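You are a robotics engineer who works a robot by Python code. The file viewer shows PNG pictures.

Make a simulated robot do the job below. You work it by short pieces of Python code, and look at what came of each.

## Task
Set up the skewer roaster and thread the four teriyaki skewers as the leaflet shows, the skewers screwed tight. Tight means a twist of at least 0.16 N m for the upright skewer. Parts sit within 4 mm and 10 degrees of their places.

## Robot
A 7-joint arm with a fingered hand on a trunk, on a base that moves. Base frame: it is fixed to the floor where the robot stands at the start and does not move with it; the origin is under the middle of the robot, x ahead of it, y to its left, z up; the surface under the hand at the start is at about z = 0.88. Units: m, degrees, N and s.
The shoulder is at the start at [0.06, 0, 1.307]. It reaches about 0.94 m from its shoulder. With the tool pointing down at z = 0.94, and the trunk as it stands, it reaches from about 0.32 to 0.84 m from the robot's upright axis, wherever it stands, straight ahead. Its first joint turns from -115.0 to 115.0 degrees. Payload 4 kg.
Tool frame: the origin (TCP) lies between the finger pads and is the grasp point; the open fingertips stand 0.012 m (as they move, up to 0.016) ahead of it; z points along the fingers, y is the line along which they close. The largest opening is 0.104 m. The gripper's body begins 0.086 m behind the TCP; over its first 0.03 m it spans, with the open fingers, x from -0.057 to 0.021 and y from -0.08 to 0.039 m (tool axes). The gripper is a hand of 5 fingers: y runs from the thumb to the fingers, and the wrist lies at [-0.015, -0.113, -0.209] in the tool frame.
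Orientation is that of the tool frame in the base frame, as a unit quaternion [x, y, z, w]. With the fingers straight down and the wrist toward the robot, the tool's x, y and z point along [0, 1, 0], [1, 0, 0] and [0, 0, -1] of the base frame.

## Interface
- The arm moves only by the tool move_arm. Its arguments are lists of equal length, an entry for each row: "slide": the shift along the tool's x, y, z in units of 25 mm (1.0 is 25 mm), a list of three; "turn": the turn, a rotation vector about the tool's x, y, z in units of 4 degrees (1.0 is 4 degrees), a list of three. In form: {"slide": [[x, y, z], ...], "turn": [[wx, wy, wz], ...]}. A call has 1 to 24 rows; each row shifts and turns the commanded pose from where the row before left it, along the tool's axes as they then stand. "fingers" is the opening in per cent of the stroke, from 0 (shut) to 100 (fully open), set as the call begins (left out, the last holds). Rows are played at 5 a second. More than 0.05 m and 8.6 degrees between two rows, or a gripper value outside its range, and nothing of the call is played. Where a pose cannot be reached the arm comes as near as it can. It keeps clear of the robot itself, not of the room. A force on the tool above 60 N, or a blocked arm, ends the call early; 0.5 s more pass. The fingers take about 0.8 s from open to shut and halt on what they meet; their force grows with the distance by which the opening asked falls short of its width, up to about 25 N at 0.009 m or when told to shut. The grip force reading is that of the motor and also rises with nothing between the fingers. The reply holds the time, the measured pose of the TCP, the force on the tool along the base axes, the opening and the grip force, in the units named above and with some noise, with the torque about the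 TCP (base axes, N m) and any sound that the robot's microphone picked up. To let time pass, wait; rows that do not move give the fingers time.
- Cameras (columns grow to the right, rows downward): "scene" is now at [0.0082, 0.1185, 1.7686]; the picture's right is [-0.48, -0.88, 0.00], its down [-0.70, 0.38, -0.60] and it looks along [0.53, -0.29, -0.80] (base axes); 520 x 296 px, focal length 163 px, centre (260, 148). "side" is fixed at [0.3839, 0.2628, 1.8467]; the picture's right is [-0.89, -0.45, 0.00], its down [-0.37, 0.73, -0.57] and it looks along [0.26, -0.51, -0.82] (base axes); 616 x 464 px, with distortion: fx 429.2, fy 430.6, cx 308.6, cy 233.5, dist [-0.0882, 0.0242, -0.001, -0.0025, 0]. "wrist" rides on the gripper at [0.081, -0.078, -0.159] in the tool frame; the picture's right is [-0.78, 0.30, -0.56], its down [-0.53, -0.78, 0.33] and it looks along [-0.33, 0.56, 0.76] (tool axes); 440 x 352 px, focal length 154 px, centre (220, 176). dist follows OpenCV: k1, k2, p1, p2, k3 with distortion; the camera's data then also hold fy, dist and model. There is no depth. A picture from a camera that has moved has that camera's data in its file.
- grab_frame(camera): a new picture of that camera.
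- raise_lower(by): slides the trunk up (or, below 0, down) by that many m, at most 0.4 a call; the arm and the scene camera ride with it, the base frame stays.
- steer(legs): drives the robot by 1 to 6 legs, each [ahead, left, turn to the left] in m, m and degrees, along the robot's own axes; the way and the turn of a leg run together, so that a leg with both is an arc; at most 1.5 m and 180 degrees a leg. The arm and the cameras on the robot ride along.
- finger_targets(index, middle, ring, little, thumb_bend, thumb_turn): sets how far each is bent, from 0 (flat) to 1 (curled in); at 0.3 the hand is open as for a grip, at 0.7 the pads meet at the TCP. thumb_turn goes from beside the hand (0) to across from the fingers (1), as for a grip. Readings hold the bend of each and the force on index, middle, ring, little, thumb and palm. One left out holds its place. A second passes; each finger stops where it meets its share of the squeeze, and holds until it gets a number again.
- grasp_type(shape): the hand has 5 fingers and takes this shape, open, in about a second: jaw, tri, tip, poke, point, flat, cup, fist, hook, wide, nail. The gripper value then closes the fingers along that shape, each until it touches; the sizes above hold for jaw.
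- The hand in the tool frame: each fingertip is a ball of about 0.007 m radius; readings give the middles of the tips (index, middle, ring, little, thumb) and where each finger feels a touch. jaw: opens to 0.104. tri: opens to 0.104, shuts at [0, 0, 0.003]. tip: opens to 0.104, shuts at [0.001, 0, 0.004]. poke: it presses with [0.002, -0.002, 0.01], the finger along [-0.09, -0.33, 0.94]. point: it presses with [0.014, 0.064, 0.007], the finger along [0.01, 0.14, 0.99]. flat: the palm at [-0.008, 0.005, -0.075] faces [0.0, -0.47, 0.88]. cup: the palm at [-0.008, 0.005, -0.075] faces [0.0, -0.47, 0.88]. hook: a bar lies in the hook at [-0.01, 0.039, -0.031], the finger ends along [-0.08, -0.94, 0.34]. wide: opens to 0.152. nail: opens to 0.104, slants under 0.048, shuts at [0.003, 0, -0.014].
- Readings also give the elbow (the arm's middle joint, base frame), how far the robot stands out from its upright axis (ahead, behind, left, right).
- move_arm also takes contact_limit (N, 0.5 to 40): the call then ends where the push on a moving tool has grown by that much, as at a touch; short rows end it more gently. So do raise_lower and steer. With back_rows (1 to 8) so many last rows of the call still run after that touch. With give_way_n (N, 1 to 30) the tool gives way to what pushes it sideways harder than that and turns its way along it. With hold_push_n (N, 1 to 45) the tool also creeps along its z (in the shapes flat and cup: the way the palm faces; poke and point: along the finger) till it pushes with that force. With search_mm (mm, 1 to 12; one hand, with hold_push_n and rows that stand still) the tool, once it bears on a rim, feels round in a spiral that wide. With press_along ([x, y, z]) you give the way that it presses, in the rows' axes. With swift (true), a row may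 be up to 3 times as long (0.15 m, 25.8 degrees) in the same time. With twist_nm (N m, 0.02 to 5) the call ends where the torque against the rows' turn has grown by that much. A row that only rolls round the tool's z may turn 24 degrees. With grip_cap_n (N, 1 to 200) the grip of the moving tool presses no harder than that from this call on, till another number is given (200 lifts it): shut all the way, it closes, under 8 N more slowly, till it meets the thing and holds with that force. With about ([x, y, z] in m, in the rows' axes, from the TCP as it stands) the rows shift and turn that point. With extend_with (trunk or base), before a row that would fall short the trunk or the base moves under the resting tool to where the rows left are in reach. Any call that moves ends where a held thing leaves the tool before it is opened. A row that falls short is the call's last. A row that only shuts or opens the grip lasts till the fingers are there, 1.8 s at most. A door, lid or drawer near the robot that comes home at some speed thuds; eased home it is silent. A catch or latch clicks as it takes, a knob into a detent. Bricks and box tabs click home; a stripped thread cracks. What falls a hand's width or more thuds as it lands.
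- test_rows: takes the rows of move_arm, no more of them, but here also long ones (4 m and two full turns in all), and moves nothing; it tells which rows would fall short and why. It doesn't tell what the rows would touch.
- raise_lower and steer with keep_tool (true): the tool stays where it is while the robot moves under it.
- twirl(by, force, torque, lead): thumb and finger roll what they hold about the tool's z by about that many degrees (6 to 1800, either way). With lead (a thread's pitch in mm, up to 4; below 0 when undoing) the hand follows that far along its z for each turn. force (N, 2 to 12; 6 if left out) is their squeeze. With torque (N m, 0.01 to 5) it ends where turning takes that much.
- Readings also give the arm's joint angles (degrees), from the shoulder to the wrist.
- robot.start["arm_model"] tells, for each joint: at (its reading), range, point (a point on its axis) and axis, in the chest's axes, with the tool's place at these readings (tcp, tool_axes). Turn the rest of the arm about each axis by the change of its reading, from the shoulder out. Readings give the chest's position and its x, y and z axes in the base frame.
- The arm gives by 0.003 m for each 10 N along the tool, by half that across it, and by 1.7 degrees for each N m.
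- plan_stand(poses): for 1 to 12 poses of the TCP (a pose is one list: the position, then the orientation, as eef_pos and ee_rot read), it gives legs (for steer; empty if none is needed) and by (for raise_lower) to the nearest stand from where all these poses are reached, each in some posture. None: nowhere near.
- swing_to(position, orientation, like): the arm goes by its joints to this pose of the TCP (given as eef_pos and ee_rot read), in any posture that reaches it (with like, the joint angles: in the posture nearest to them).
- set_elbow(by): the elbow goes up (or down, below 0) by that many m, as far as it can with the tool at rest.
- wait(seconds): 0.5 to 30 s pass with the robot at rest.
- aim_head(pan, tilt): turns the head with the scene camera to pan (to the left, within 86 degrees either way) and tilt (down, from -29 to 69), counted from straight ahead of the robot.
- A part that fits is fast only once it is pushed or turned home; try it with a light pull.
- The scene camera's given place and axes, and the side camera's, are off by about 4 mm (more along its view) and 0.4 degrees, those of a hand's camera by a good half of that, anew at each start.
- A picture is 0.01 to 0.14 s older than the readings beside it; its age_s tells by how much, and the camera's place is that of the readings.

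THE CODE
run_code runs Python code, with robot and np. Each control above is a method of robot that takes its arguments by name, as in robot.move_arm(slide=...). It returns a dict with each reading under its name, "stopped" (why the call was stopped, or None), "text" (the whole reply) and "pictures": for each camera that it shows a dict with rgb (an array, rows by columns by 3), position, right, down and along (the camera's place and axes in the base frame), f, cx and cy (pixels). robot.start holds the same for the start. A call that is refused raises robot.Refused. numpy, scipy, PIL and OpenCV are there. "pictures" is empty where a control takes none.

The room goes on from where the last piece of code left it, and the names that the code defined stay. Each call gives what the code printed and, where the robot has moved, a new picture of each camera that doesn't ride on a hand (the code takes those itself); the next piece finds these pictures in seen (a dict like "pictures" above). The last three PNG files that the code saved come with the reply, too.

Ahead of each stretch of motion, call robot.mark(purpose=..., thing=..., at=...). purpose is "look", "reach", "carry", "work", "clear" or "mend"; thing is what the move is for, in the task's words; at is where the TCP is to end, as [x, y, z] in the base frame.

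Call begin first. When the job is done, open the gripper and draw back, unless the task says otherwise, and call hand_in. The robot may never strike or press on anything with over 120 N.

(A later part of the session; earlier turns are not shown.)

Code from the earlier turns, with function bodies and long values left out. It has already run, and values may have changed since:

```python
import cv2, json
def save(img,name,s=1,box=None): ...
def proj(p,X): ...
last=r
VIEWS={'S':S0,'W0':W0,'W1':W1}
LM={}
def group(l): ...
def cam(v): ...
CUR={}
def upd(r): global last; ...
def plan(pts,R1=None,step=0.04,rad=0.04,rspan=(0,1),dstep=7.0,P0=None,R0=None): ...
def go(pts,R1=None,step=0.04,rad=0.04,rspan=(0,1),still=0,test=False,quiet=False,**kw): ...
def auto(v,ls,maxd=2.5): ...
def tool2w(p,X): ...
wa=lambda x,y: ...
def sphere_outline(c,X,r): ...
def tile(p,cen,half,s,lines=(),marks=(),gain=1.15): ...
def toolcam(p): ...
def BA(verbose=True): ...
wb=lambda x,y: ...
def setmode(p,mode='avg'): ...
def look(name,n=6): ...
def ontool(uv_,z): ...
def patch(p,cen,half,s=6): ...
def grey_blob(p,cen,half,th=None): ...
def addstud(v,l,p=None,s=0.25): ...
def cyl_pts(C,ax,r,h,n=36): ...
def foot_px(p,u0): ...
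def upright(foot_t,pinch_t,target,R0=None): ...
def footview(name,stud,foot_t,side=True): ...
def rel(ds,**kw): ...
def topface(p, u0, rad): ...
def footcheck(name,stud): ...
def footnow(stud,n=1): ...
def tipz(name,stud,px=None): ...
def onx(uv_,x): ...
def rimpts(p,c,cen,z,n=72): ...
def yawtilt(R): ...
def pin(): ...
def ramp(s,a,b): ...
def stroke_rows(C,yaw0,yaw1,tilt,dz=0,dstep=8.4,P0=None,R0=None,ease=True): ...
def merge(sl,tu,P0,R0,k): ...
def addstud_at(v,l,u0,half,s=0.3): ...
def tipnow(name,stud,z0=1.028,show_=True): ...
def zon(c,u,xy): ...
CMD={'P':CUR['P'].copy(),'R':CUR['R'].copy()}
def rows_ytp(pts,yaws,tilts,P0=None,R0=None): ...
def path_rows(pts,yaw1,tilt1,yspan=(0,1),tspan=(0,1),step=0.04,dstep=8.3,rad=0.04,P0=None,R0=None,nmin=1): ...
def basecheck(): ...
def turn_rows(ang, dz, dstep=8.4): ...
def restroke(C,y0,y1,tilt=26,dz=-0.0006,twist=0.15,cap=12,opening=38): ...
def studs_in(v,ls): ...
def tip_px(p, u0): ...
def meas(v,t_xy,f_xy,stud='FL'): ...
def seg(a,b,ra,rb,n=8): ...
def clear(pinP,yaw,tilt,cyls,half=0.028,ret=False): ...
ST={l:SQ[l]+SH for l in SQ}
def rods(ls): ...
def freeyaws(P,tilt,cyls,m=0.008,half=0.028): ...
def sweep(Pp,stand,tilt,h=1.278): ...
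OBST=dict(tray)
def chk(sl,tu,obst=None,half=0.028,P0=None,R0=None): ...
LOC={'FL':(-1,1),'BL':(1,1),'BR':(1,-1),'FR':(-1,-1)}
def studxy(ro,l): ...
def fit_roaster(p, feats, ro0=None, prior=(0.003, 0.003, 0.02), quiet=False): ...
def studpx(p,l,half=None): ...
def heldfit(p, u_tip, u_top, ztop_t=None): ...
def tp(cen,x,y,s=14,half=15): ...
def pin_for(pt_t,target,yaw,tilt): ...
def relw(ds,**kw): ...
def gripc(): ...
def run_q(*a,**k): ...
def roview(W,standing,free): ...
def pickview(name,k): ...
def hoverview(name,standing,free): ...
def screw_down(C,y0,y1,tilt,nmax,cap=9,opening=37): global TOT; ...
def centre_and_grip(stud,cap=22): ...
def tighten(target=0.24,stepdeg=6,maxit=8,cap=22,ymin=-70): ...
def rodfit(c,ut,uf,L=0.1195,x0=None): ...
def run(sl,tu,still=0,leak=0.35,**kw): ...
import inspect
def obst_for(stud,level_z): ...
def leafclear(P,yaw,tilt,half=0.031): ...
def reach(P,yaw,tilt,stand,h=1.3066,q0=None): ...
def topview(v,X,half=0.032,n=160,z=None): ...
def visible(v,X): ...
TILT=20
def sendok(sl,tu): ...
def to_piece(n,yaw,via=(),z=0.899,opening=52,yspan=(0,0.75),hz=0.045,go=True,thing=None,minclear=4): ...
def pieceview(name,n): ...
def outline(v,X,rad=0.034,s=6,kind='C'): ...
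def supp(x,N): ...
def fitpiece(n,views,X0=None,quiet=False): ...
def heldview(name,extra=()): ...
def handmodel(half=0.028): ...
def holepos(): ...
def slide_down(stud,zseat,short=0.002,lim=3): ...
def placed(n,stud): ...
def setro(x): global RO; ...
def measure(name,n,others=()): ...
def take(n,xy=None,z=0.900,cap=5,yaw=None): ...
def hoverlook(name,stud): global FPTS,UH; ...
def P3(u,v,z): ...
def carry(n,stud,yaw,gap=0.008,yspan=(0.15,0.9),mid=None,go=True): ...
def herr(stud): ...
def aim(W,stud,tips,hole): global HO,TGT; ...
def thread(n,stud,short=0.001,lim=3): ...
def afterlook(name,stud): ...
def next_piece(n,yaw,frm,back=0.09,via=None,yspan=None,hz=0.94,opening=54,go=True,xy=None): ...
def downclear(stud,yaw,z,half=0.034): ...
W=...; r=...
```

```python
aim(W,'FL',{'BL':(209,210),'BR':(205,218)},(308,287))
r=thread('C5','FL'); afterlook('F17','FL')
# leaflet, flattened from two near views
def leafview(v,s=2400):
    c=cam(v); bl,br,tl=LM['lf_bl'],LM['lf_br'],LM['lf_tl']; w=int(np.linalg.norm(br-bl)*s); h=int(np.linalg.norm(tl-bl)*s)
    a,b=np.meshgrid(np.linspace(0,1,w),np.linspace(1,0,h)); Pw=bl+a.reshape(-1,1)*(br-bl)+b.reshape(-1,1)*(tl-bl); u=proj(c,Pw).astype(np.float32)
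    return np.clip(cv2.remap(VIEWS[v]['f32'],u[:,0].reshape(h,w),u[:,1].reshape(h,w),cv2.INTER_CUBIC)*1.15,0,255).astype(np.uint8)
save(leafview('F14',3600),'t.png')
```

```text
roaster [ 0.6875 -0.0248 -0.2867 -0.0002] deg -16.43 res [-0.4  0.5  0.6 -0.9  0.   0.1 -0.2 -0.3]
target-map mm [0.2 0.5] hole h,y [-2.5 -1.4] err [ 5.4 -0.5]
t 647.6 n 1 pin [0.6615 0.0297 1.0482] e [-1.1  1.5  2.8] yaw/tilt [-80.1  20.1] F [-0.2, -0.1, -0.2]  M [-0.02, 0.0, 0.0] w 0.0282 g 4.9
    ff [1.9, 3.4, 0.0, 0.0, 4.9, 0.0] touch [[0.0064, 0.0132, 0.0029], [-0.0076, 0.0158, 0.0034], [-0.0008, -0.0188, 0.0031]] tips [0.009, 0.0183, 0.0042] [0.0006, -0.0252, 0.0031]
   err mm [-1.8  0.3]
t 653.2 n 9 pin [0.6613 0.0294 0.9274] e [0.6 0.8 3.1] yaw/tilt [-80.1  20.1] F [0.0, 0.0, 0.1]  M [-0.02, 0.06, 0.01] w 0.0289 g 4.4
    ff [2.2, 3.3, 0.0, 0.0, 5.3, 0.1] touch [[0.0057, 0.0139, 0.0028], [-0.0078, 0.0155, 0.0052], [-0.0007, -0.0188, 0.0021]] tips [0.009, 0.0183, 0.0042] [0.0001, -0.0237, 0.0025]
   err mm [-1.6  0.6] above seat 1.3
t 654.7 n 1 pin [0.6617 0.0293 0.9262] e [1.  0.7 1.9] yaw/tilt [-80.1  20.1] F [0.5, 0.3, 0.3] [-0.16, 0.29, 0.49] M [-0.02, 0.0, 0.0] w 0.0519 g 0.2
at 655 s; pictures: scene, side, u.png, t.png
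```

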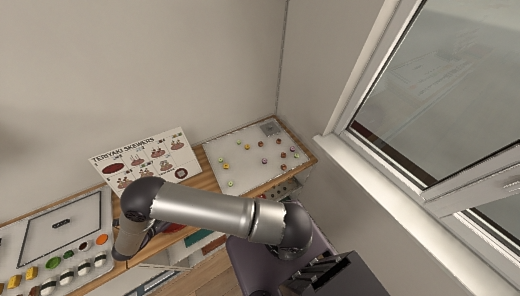

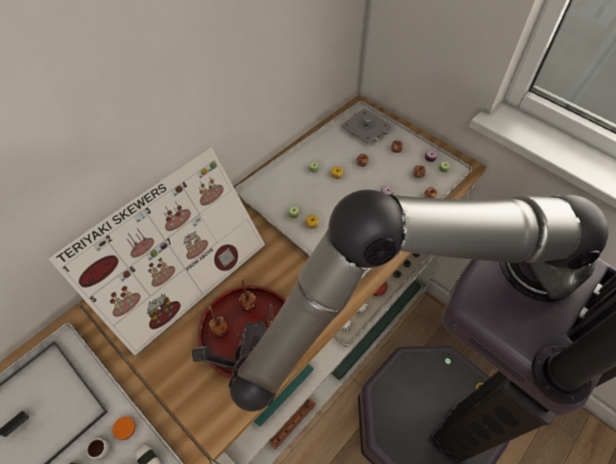

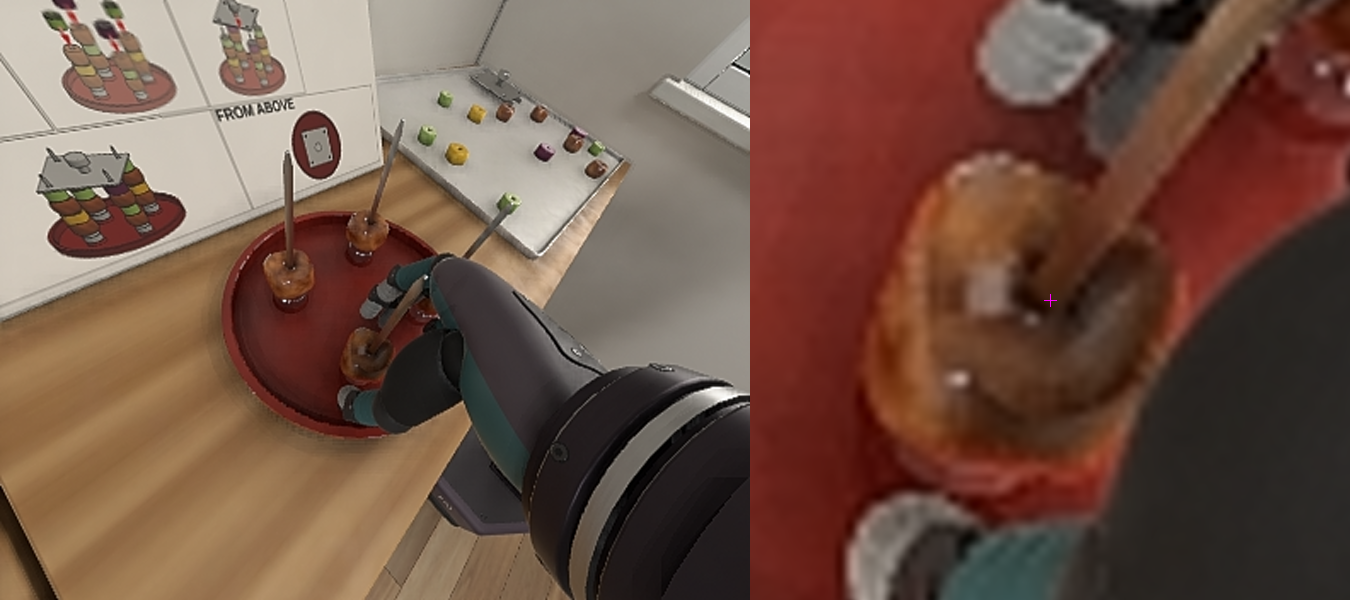

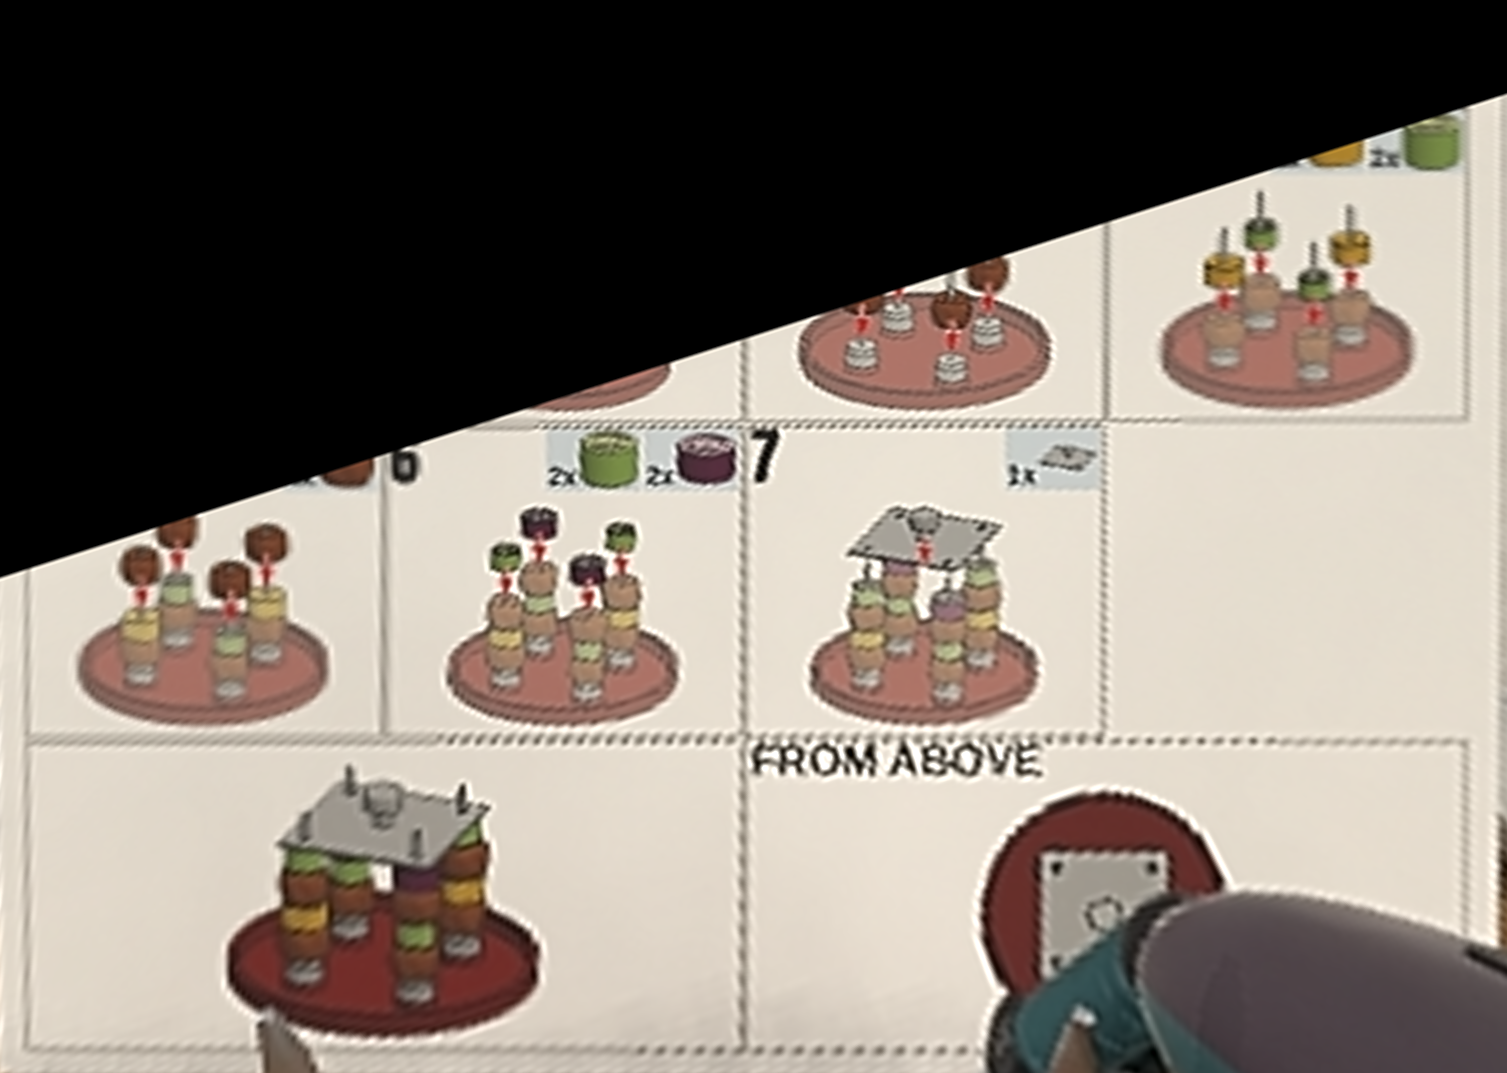

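```python
def roomtable(tilt,z,ztop):
    for l in LOC:
        o={k:(v if len(k)==2 else (v[0],v[1],ztop,0.019)) for k,v in OBST.items() if k[:2] in LOC and k[:2]!=l}
        print('  ',l,{y:round(min(clear(np.r_[ST[l][:2],zz],y,tilt,o,0.033)[0] for zz in (z,z+0.015,z+0.03,z+0.05))*1000) for y in range(-90,76,15)})
for tilt,z,zt in((15,0.951,0.9605),(12,0.977,0.9905),(12,1.003,1.0125)):
    print(tilt,z); roomtable(tilt,z,zt)
```

```text
15 0.951
   FL {-90: 17, -75: 19, -60: 14, -45: 2, -30: 5, -15: 7, 0: 9, 15: 14, 30: 14, 45: 2, 60: 5, 75: 7}
   BL {-90: 9, -75: 14, -60: 14, -45: 2, -30: 5, -15: 7, 0: 9, 15: 14, 30: 24, 45: 22, 60: 24, 75: 25}
   BR {-90: 9, -75: 14, -60: 24, -45: 22, -30: 24, -15: 25, 0: 29, 15: 37, 30: 36, 45: 28, 60: 23, 75: 21}
   FR {-90: 29, -75: 37, -60: 36, -45: 28, -30: 23, -15: 21, 0: 17, 15: 19, 30: 14, 45: 2, 60: 5, 75: 7}
12 0.977
   FL {-90: 16, -75: 19, -60: 16, -45: 12, -30: 14, -15: 15, 0: 16, 15: 19, 30: 16, 45: 12, 60: 14, 75: 15}
   BL {-90: 16, -75: 19, -60: 16, -45: 12, -30: 14, -15: 15, 0: 20, 15: 30, 30: 34, 45: 27, 60: 23, 75: 23}
   BR {-90: 20, -75: 30, -60: 34, -45: 27, -30: 23, -15: 23, 0: 28, 15: 36, 30: 35, 45: 27, 60: 21, 75: 20}
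   FR {-90: 28, -75: 36, -60: 35, -45: 27, -30: 21, -15: 20, 0: 16, 15: 19, 30: 16, 45: 12, 60: 14, 75: 15}
12 1.003
   FL {-90: 18, -75: 21, -60: 19, -45: 16, -30: 17, -15: 18, 0: 18, 15: 21, 30: 19, 45: 16, 60: 17, 75: 18}
   BL {-90: 18, -75: 21, -60: 19, -45: 16, -30: 17, -15: 18, 0: 23, 15: 32, 30: 36, 45: 28, 60: 24, 75: 25}
   BR {-90: 23, -75: 32, -60: 36, -45: 28, -30: 24, -15: 25, 0: 29, 15: 36, 30: 35, 45: 27, 60: 23, 75: 21}
   FR {-90: 29, -75: 36, -60: 35, -45: 27, -30: 23, -15: 21, 0: 18, 15: 21, 30: 19, 45: 16, 60: 17, 75: 18}
at 655 s; pictures: none, as the robot has not moved
```

```python
TILT=15
r=next_piece('L1',-45,'FL',hz=0.932,opening=50)
if r: x=measure('F18','L1',['W43']); print(r['joint angles'])
```

```text
clear mm [(7.8, 'FL', 0), (13.9, 'FRf', 0), (17.9, 'FR', 2), (23.7, 'L1', 12)]
   rows 13
t 657.9 n 13 pin [ 0.5842 -0.3215  0.9338] e [ 0.4 -0.9  1.8] yaw/tilt [-45.1  15.2] F [-0.1, -0.3, 0.6]  M [0.04, -0.01, 0.02] w 0.0519 g 0.0
L1 xy [ 0.5839 -0.3197] top 0.9017 w [31. 31.] yaw -60 p,q [2.  7.9] {'F18': 0.2, 'W43': 0.4}
   shift mm [ 1.3 -0.3]
[-8.5, 60.3, 3.0, 125.9, 18.6, -46.4, 23.6]
at 658 s; pictures: scene, side, t.png
```

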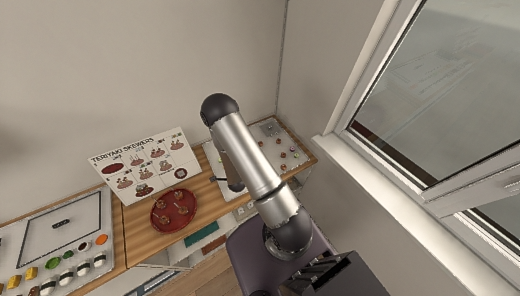

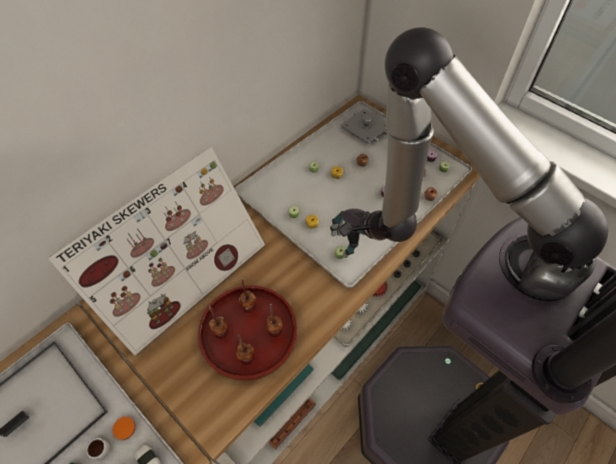

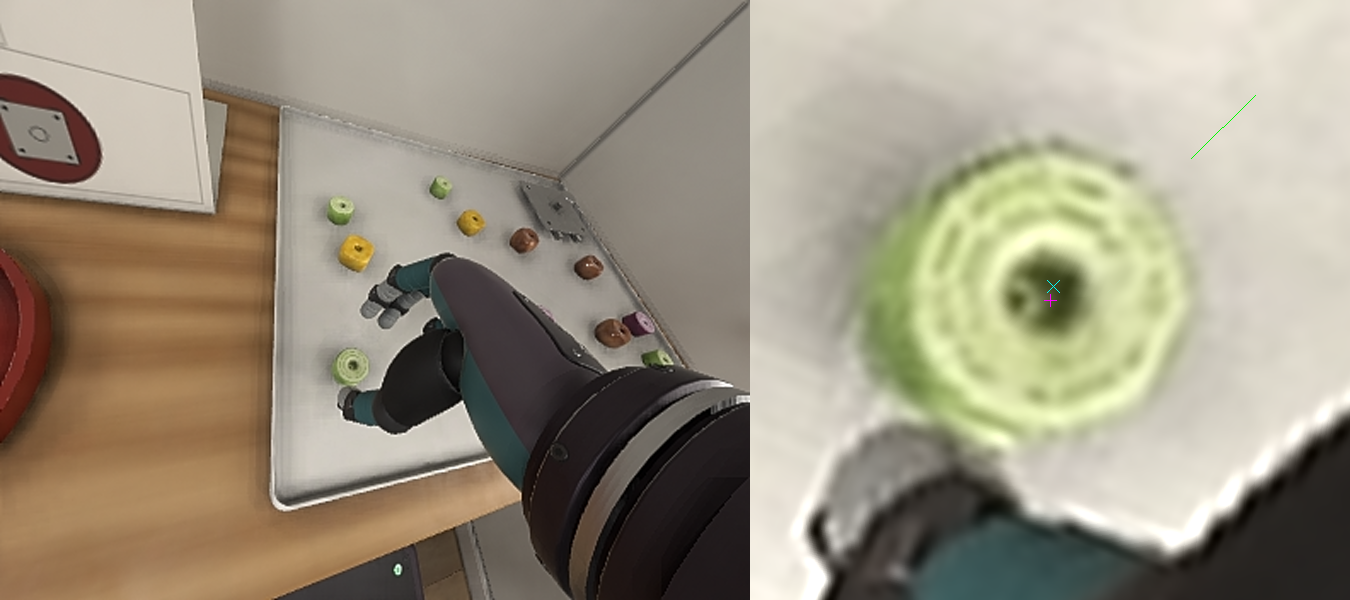

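```python
r=take('L1',(0.5836,-0.3193),z=0.8955)
if r:
    r=carry('L1','FR',-45,mid=P3(0.63,0.02,1.06))
    if r: W=hoverlook('F19','FR'); print(r['joint angles'])
```

```text
clear mm [(49.9, 'P1', 3), (111.5, 'L2', 3), (159.3, 'leaflet', 3), (162.0, 'O1', 3)]
t 659.2 n 4 pin [ 0.5855 -0.32    0.8962] e [ 0.9 -0.2  0.7] yaw/tilt [-45.1  15.2] F [-0.5, -0.3, 0.0]  M [0.02, 0.0, 0.02] w 0.0519 g 0.1
   off h,y,z -0.8 -0.1 -0.7
t 661.5 n 1 pin [ 0.5857 -0.3202  0.8962] e [ 1.1 -0.4  0.7] yaw/tilt [-45.1  15.1] F [0.2, -0.3, -0.2] [-0.1, -0.02, 0.24] M [-0.03, 0.01, 0.01] w 0.0194 g 4.7
    ff [2.9, 2.5, 0.0, 0.1, 4.7, 0.0] touch [[0.0063, 0.0104, 0.0041], [-0.0081, 0.0118, 0.0044], [-0.0001, -0.0144, 0.0026]] tips [0.0093, 0.0149, 0.0035] [-0.0005, -0.02, 0.003]
GRIP?
at 662 s; pictures: scene, side
```

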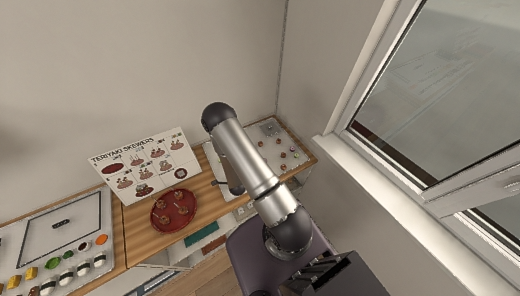

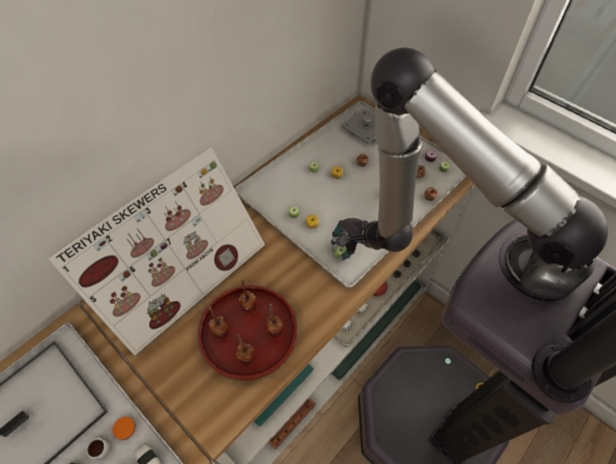

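```python
exec(inspect.getsource(take).replace("r['width']<0.02","r['width']<0.015"),globals())
r=carry('L1','FR',-45,mid=P3(0.63,0.02,1.06))
if r: W=hoverlook('F19','FR'); print(r['joint angles'])
```

```text
clear mm [(5.5, 'FR', 9), (57.4, 'BR', 9), (61.3, 'P1', 0), (71.0, 'FL', 9)]
   rows 10
t 664.2 n 10 pin [ 0.6338 -0.059   1.0486] e [ 1.  -1.9  2.4] yaw/tilt [-45.1  15.2] F [0.1, -0.5, -0.2]  M [-0.01, 0.01, 0.02] w 0.0193 g 4.9
    ff [2.6, 2.4, 0.1, 0.1, 4.5, 0.0] touch [[0.0058, 0.01, 0.0036], [-0.0075, 0.0104, 0.004], [-0.0006, -0.0153, 0.0029]] tips [0.0093, 0.0135, 0.0036] [0.0013, -0.0198, 0.0033]
['FL', 'BL', 'BR']
[-47.5, 43.3, 8.3, 111.0, 93.5, -39.4, -18.0]
at 664 s; pictures: scene, side, t.png
```

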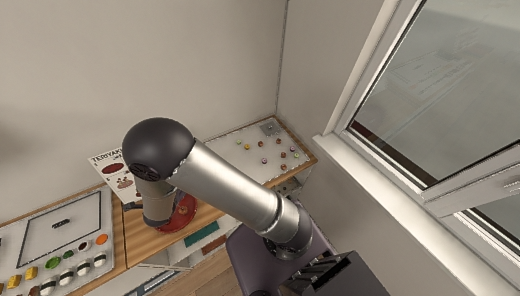

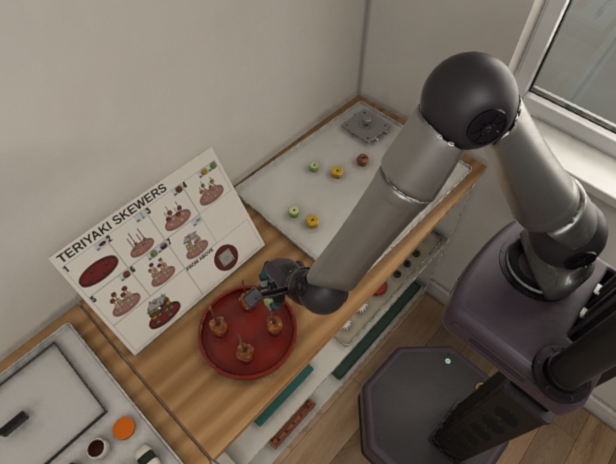

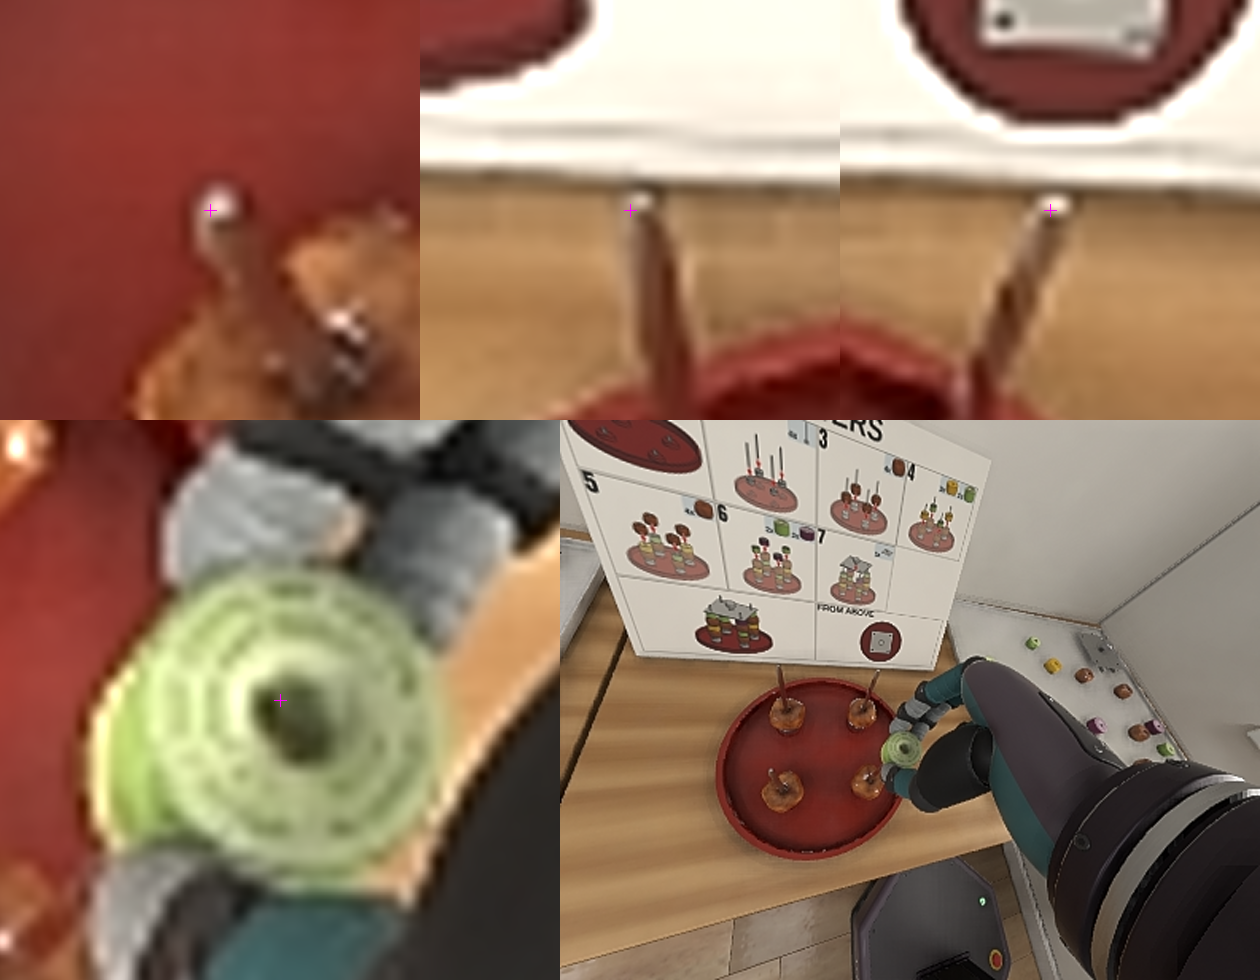

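```python
aim(W,'FR',{'FL':(217,207),'BL':(220,203),'BR':(214,205)},(295,299))
r=thread('L1','FR'); afterlook('F20','FR')
if r:
    r=next_piece('P1',-49,'FR',back=0.075,hz=0.932,opening=54)
    if r: x=measure('F21','P1',['F18','F2']); print(r['joint angles'])
```

```text
roaster [ 0.6876 -0.026  -0.2859  0.0002] deg -16.38 res [ 0.2 -0.6 -0.5  0.5  0.2  0.3  0.  -0.2 -0.1  0.3]
target-map mm [ 0.2 -0.6] hole h,y [-1.8 -2.8] err [1.2 1.8]
t 664.9 n 1 pin [ 0.6347 -0.0563  1.0415] e [ 0.7 -1.   1.7] yaw/tilt [-45.1  15.2] F [1.1, 0.4, -0.3]  M [0.0, -0.01, 0.0] w 0.0199 g 5.3
    ff [2.6, 2.1, 0.0, 0.0, 4.5, 0.1] touch [[0.007, 0.0101, 0.0039], [-0.0067, 0.012, 0.004], [-0.0011, -0.0135, 0.0028]] tips [0.0091, 0.0153, 0.0041] [0.0008, -0.0204, 0.0027]
   err mm [ 0.3 -0.9]
t 669.1 n 7 pin [ 0.635  -0.0569  0.9533] e [ 0.8 -0.7  2.8] yaw/tilt [-45.1  15.2] F [-0.2, 0.4, -0.2]  M [-0.01, 0.01, 0.0] w 0.0195 g 5.4
    ff [2.3, 1.5, 0.0, 0.1, 4.3, 0.1] touch [[0.0072, 0.0101, 0.0039], [-0.0067, 0.0127, 0.0045], [-0.0001, -0.0136, 0.0022]] tips [0.0091, 0.0145, 0.0038] [0.0014, -0.0195, 0.0027]
   err mm [-0.  -0.3] above seat 2.1
t 670.7 n 1 pin [ 0.6354 -0.0568  0.9532] e [ 1.2 -0.6  2.7] yaw/tilt [-45.1  15.2] F [0.9, -0.4, -0.9] [-0.14, 0.2, -0.05] M [0.04, 0.02, -0.01] w 0.0515 g 0.0
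   clear mm [(12.3, 'FR', 0), (22.3, 'P1', 10), (25.5, 'L2', 10), (31.7, 'BRf', 0)]
   rows 11
t 673.5 n 11 pin [ 0.6936 -0.378   0.9337] e [-0.2 -0.2  1.7] yaw/tilt [-48.8  15.3] F [-0.6, -0.2, -0.4]  M [0.01, 0.01, -0.02] w 0.0558 g 0.1
P1 xy [ 0.6939 -0.3768] top 0.9054 w [32.2 31.6] yaw -48 p,q [3.3 7.6] {'F21': 0.5, 'F18': 0.8, 'F2': 0.3}
   shift mm [ 1.4 -0.3]
[-4.9, 61.7, 1.8, 105.8, 26.2, -28.8, 13.7]
at 674 s; pictures: scene, side, u.png, t.png
```

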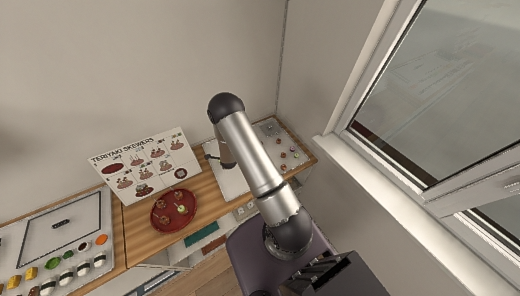

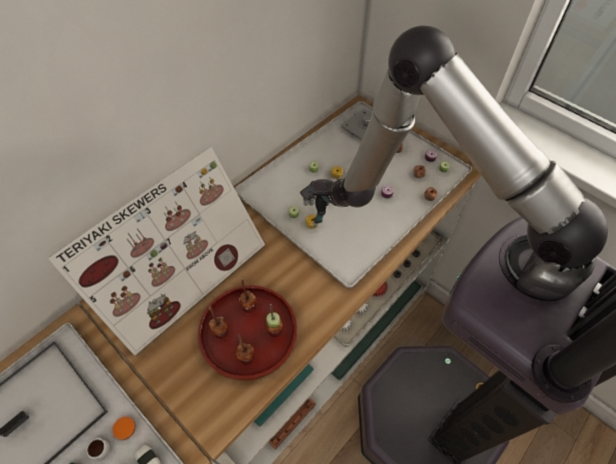

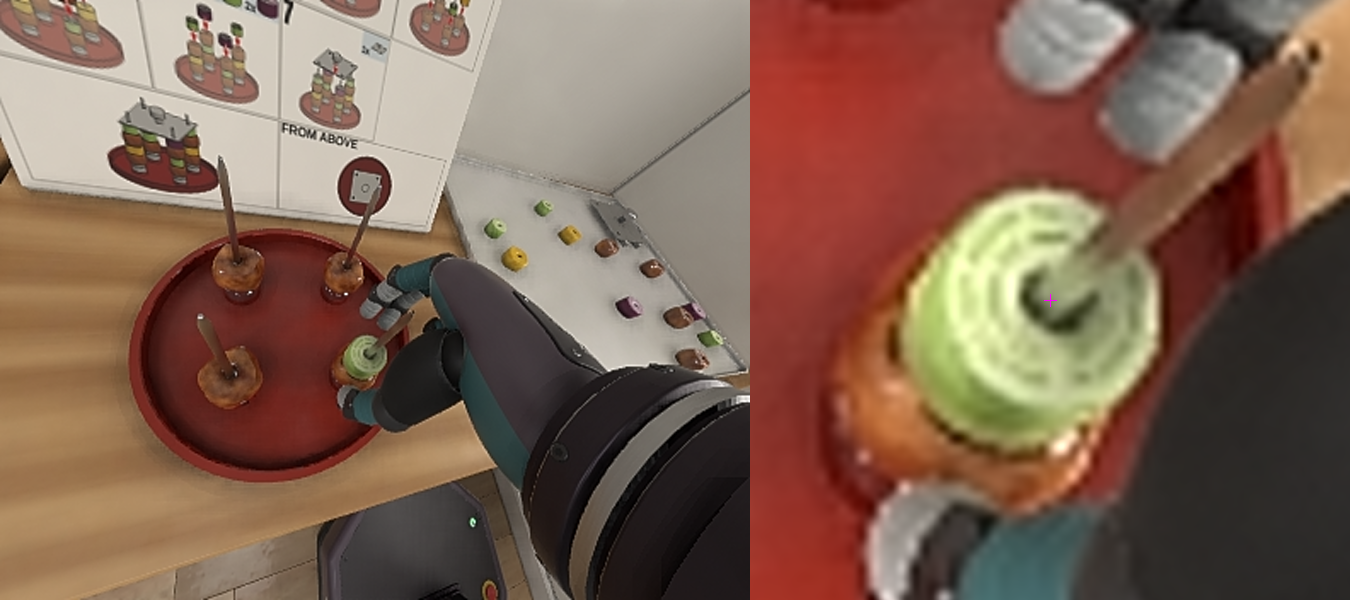

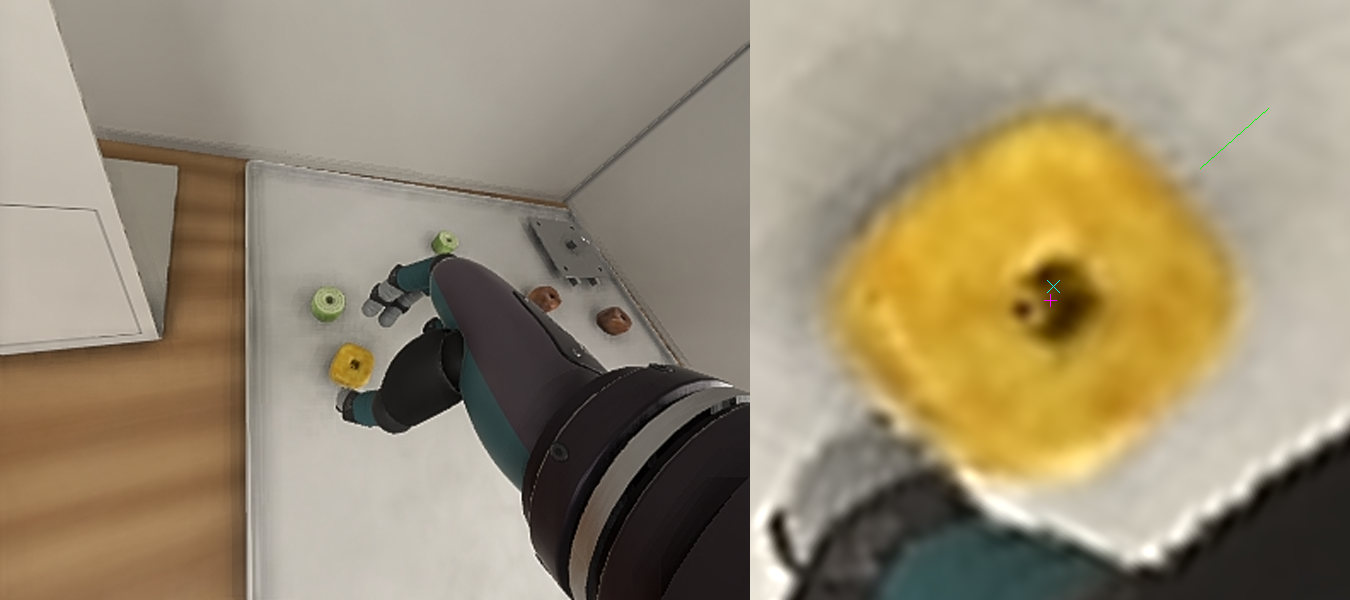

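```python
r=take('P1',(0.6932,-0.3770),z=0.8955)
if r:
    r=carry('P1','BR',-35,mid=P3(0.735,0.02,1.055))
    if r: W=hoverlook('F22','BR'); print(r['joint angles'])
```

```text
clear mm [(8.5, 'L2', 2), (115.7, 'P2', 3), (125.2, 'leaflet', 3), (125.8, 'L3', 3)]
t 674.8 n 4 pin [ 0.6962 -0.3802  0.896 ] e [ 1.7 -2.   0.5] yaw/tilt [-48.8  15.3] F [-0.6, 0.8, 0.0]  M [-0.01, 0.01, 0.02] w 0.0558 g 0.0
   off h,y,z -0.1 -2.5 -0.5
t 676.5 n 1 pin [ 0.6961 -0.3802  0.896 ] e [ 1.6 -2.   0.5] yaw/tilt [-48.8  15.3] F [0.0, 0.3, -0.7] [0.01, 0.0, 0.02] M [-0.02, -0.03, -0.01] w 0.0243 g 3.7
    ff [2.8, 1.9, 0.0, 0.0, 5.0, 0.0] touch [[0.007, 0.0131, 0.0036], [-0.0069, 0.0134, 0.005], [-0.0014, -0.0174, 0.0031]] tips [0.0085, 0.0181, 0.0043] [-0.0001, -0.0241, 0.0027]
   clear mm [(5.5, 'BR', 9), (12.4, 'L2', 0), (59.2, 'FR', 9), (71.0, 'BL', 9)]
   rows 10
t 679.1 n 10 pin [ 0.7157 -0.0831  1.0443] e [-3.7 -0.9 -1.7] yaw/tilt [-35.  15.] F [-0.5, 0.4, -0.8]  M [-0.02, -0.01, 0.0] w 0.026 g 4.9
    ff [3.1, 2.2, 0.0, 0.1, 5.5, 0.0] touch [[0.0066, 0.0147, 0.0039], [-0.0069, 0.0139, 0.0035], [-0.0005, -0.0182, 0.0024]] tips [0.0085, 0.0181, 0.0043] [0.0, -0.0227, 0.0026]
['FL', 'BL', 'FR']
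[-57.0, 48.6, -17.6, 102.2, 96.8, -14.7, -30.0]
at 679 s; pictures: scene, side, t.png
```

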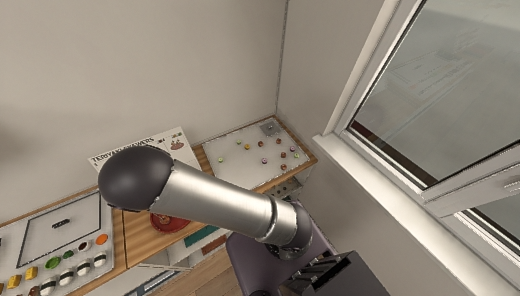

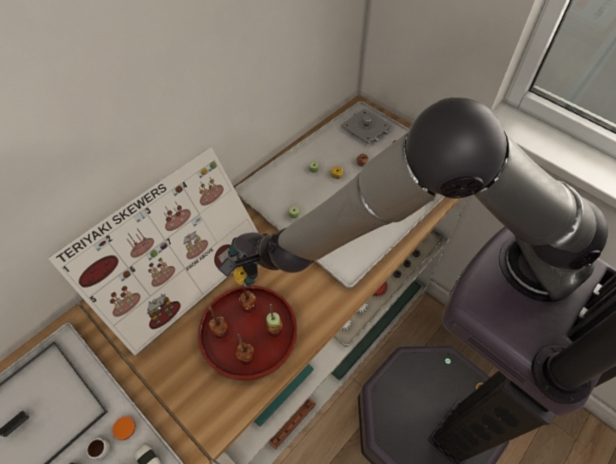

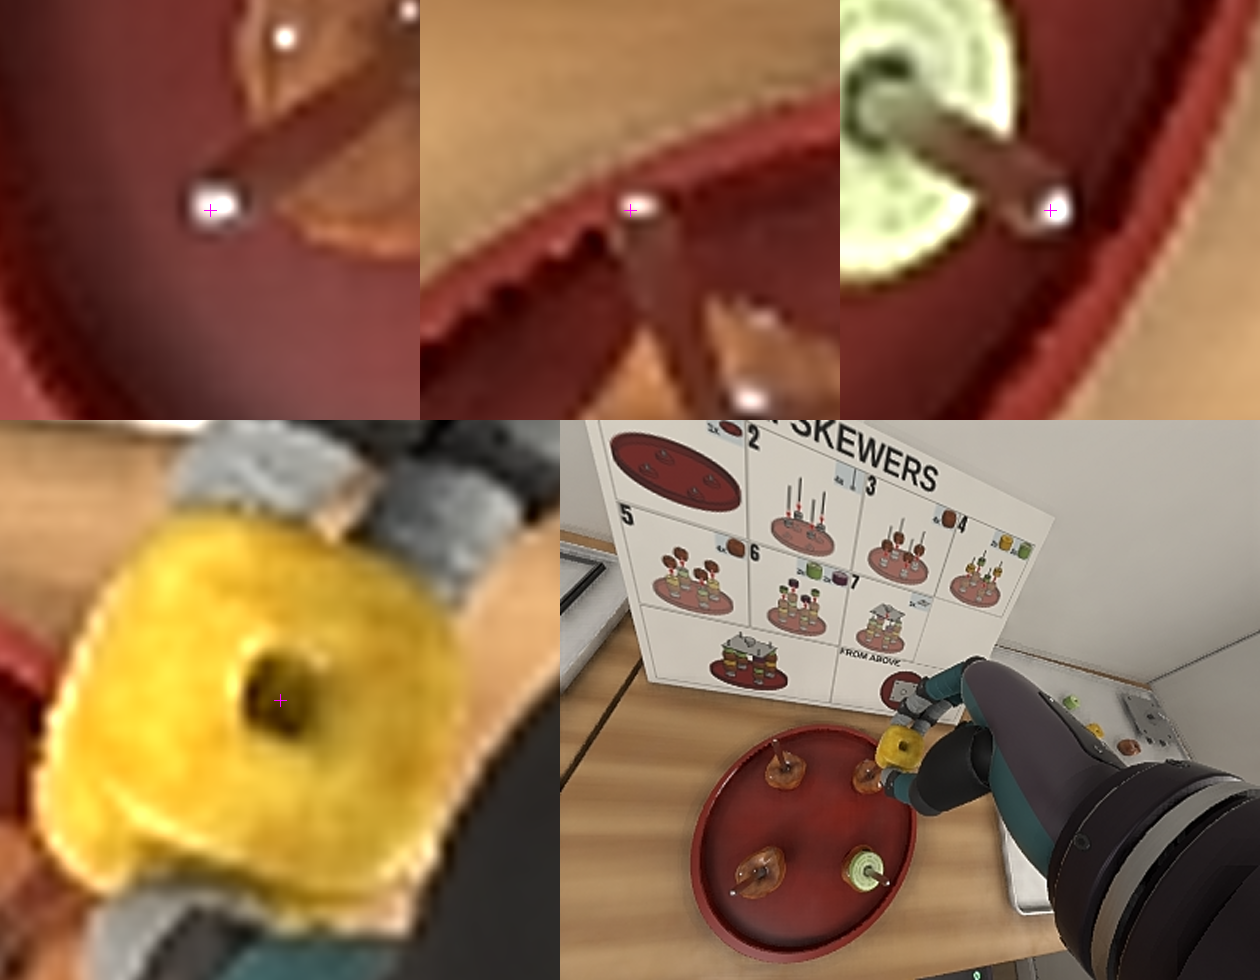

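```python
aim(W,'BR',{'FL':(214,206),'BL':(217,205),'FR':(215,207)},(283,277))
r=thread('P1','BR'); afterlook('F23','BR')
if r:
    r=next_piece('P2',-87,'BR',via=[pin()-CUR['R'][:,2]*0.08,P3(0.74,-0.05,1.01)],hz=0.932,opening=54)
    if r: x=measure('F24','P2',['F18','F15']); print(r['joint angles'],r['elbow'])
```

```text
roaster [ 0.6875 -0.0257 -0.2865  0.0002] deg -16.42 res [ 0.2 -0.2 -0.2  0.3 -0.1  0.1  0.  -0.1 -0.1  0.3]
target-map mm [ 0.  -0.4] hole h,y [-0.2 -1.4] err [3.5 0.8]
t 679.8 n 1 pin [ 0.7197 -0.0812  1.0435] e [-3.2  0.2 -0.2] yaw/tilt [-34.9  15.1] F [0.3, 0.4, 0.7]  M [0.01, 0.03, 0.03] w 0.0267 g 5.1
    ff [3.7, 1.9, 0.0, 0.0, 5.8, 0.0] touch [[0.0072, 0.0135, 0.0026], [-0.0071, 0.014, 0.004], [-0.0007, -0.0179, 0.0031]] tips [0.0085, 0.0181, 0.0043] [0.0003, -0.0241, 0.0028]
   err mm [-0.5 -1.1]
t 684.1 n 7 pin [ 0.7211 -0.083   0.9601] e [-1.4 -0.6  7.9] yaw/tilt [-34.9  15. ] F [-2.3, 0.2, -1.0]  M [-0.03, -0.01, 0.0] w 0.0276 g 4.7
    ff [2.7, 1.7, 0.1, 0.1, 6.2, 0.1] touch [[0.0069, 0.0129, 0.0031], [-0.0076, 0.0124, 0.0036], [-0.0014, -0.0187, 0.0027]] tips [0.0085, 0.0177, 0.0037] [0.0, -0.0242, 0.0031]
    STOP stopped in row 7: the force on the tool changed by as much as was asked; the commanded pose now lies on the ro
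   err mm [-1.9  0.7] above seat 9.1
NOT DOWN
at 684 s; pictures: scene, side, u.png
```

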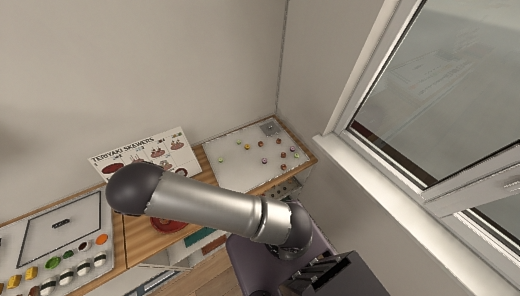

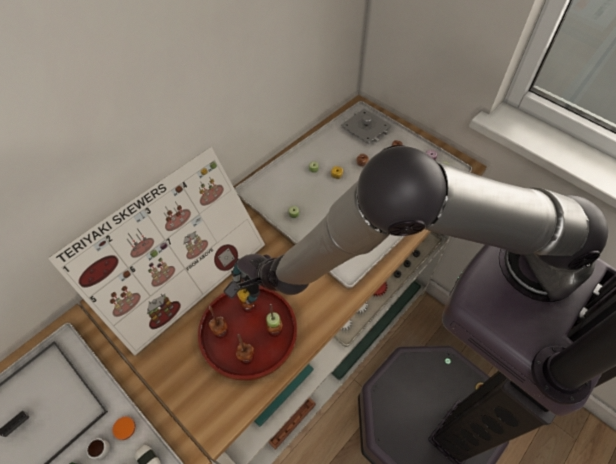

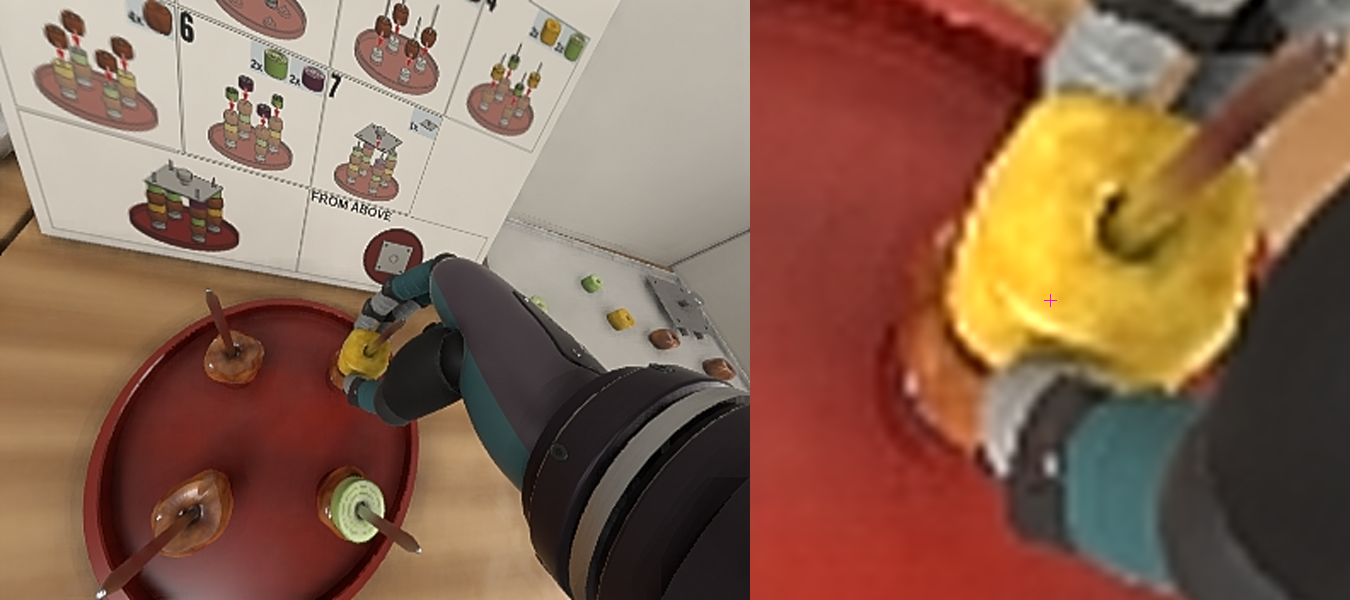

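```python
print(CMD['P'],CUR['P']); print(last['stopped'])
exec(inspect.getsource(thread).replace("ab>0.007","ab>0.015"),globals())
robot.mark(purpose='clear',thing='pineapple piece on the back-right skewer',at=CUR['P'].tolist())
r=run([[0,0,0]],[[0,0,0]],fingers=50,leak=0); placed('P1','BR'); afterlook('F23','BR')
r=next_piece('P2',-87,'BR',via=[pin()-CUR['R'][:,2]*0.08,P3(0.74,-0.05,1.01)],hz=0.932,opening=54)
if r: x=measure('F24','P2',['F18','F15']); print(r['joint angles'],r['elbow'])
```

```text
[ 0.7204 -0.0838  0.9632] [ 0.7204 -0.0838  0.9632]
stopped in row 7: the force on the tool changed by as much as was asked; the commanded pose now lies on the row's line, as far along as the tool got
t 685.8 n 1 pin [ 0.7222 -0.0822  0.9618] e [1.1 0.8 1.7] yaw/tilt [-34.9  15.1] F [0.4, -0.2, 0.1] [-0.53, 0.23, -0.41] M [-0.03, 0.0, -0.03] w 0.0522 g 0.1
   clear mm [(20.8, 'BR', 0), (22.3, 'P2', 13), (26.8, 'FR', 0), (31.8, 'FRf', 0)]
   rows 14
t 689.3 n 14 pin [ 0.7108 -0.5728  0.9341] e [3.3 3.6 2.1] yaw/tilt [-87.1  15.2] F [0.1, -0.1, 0.3]  M [0.01, 0.02, 0.0] w 0.0557 g 0.0
P2 xy [ 0.709  -0.5749] top 0.9041 w [31.6 32.1] yaw -87 p,q [3.3 7.8] {'F24': 0.4, 'F18': 0.7}
   shift mm [ 1.6 -0.2]
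[-25.9, 81.8, -48.7, 84.5, 75.4, 11.1, 23.7] [0.5321, -0.2174, 1.3586]
at 689 s; pictures: scene, side, u.png, t.png
```

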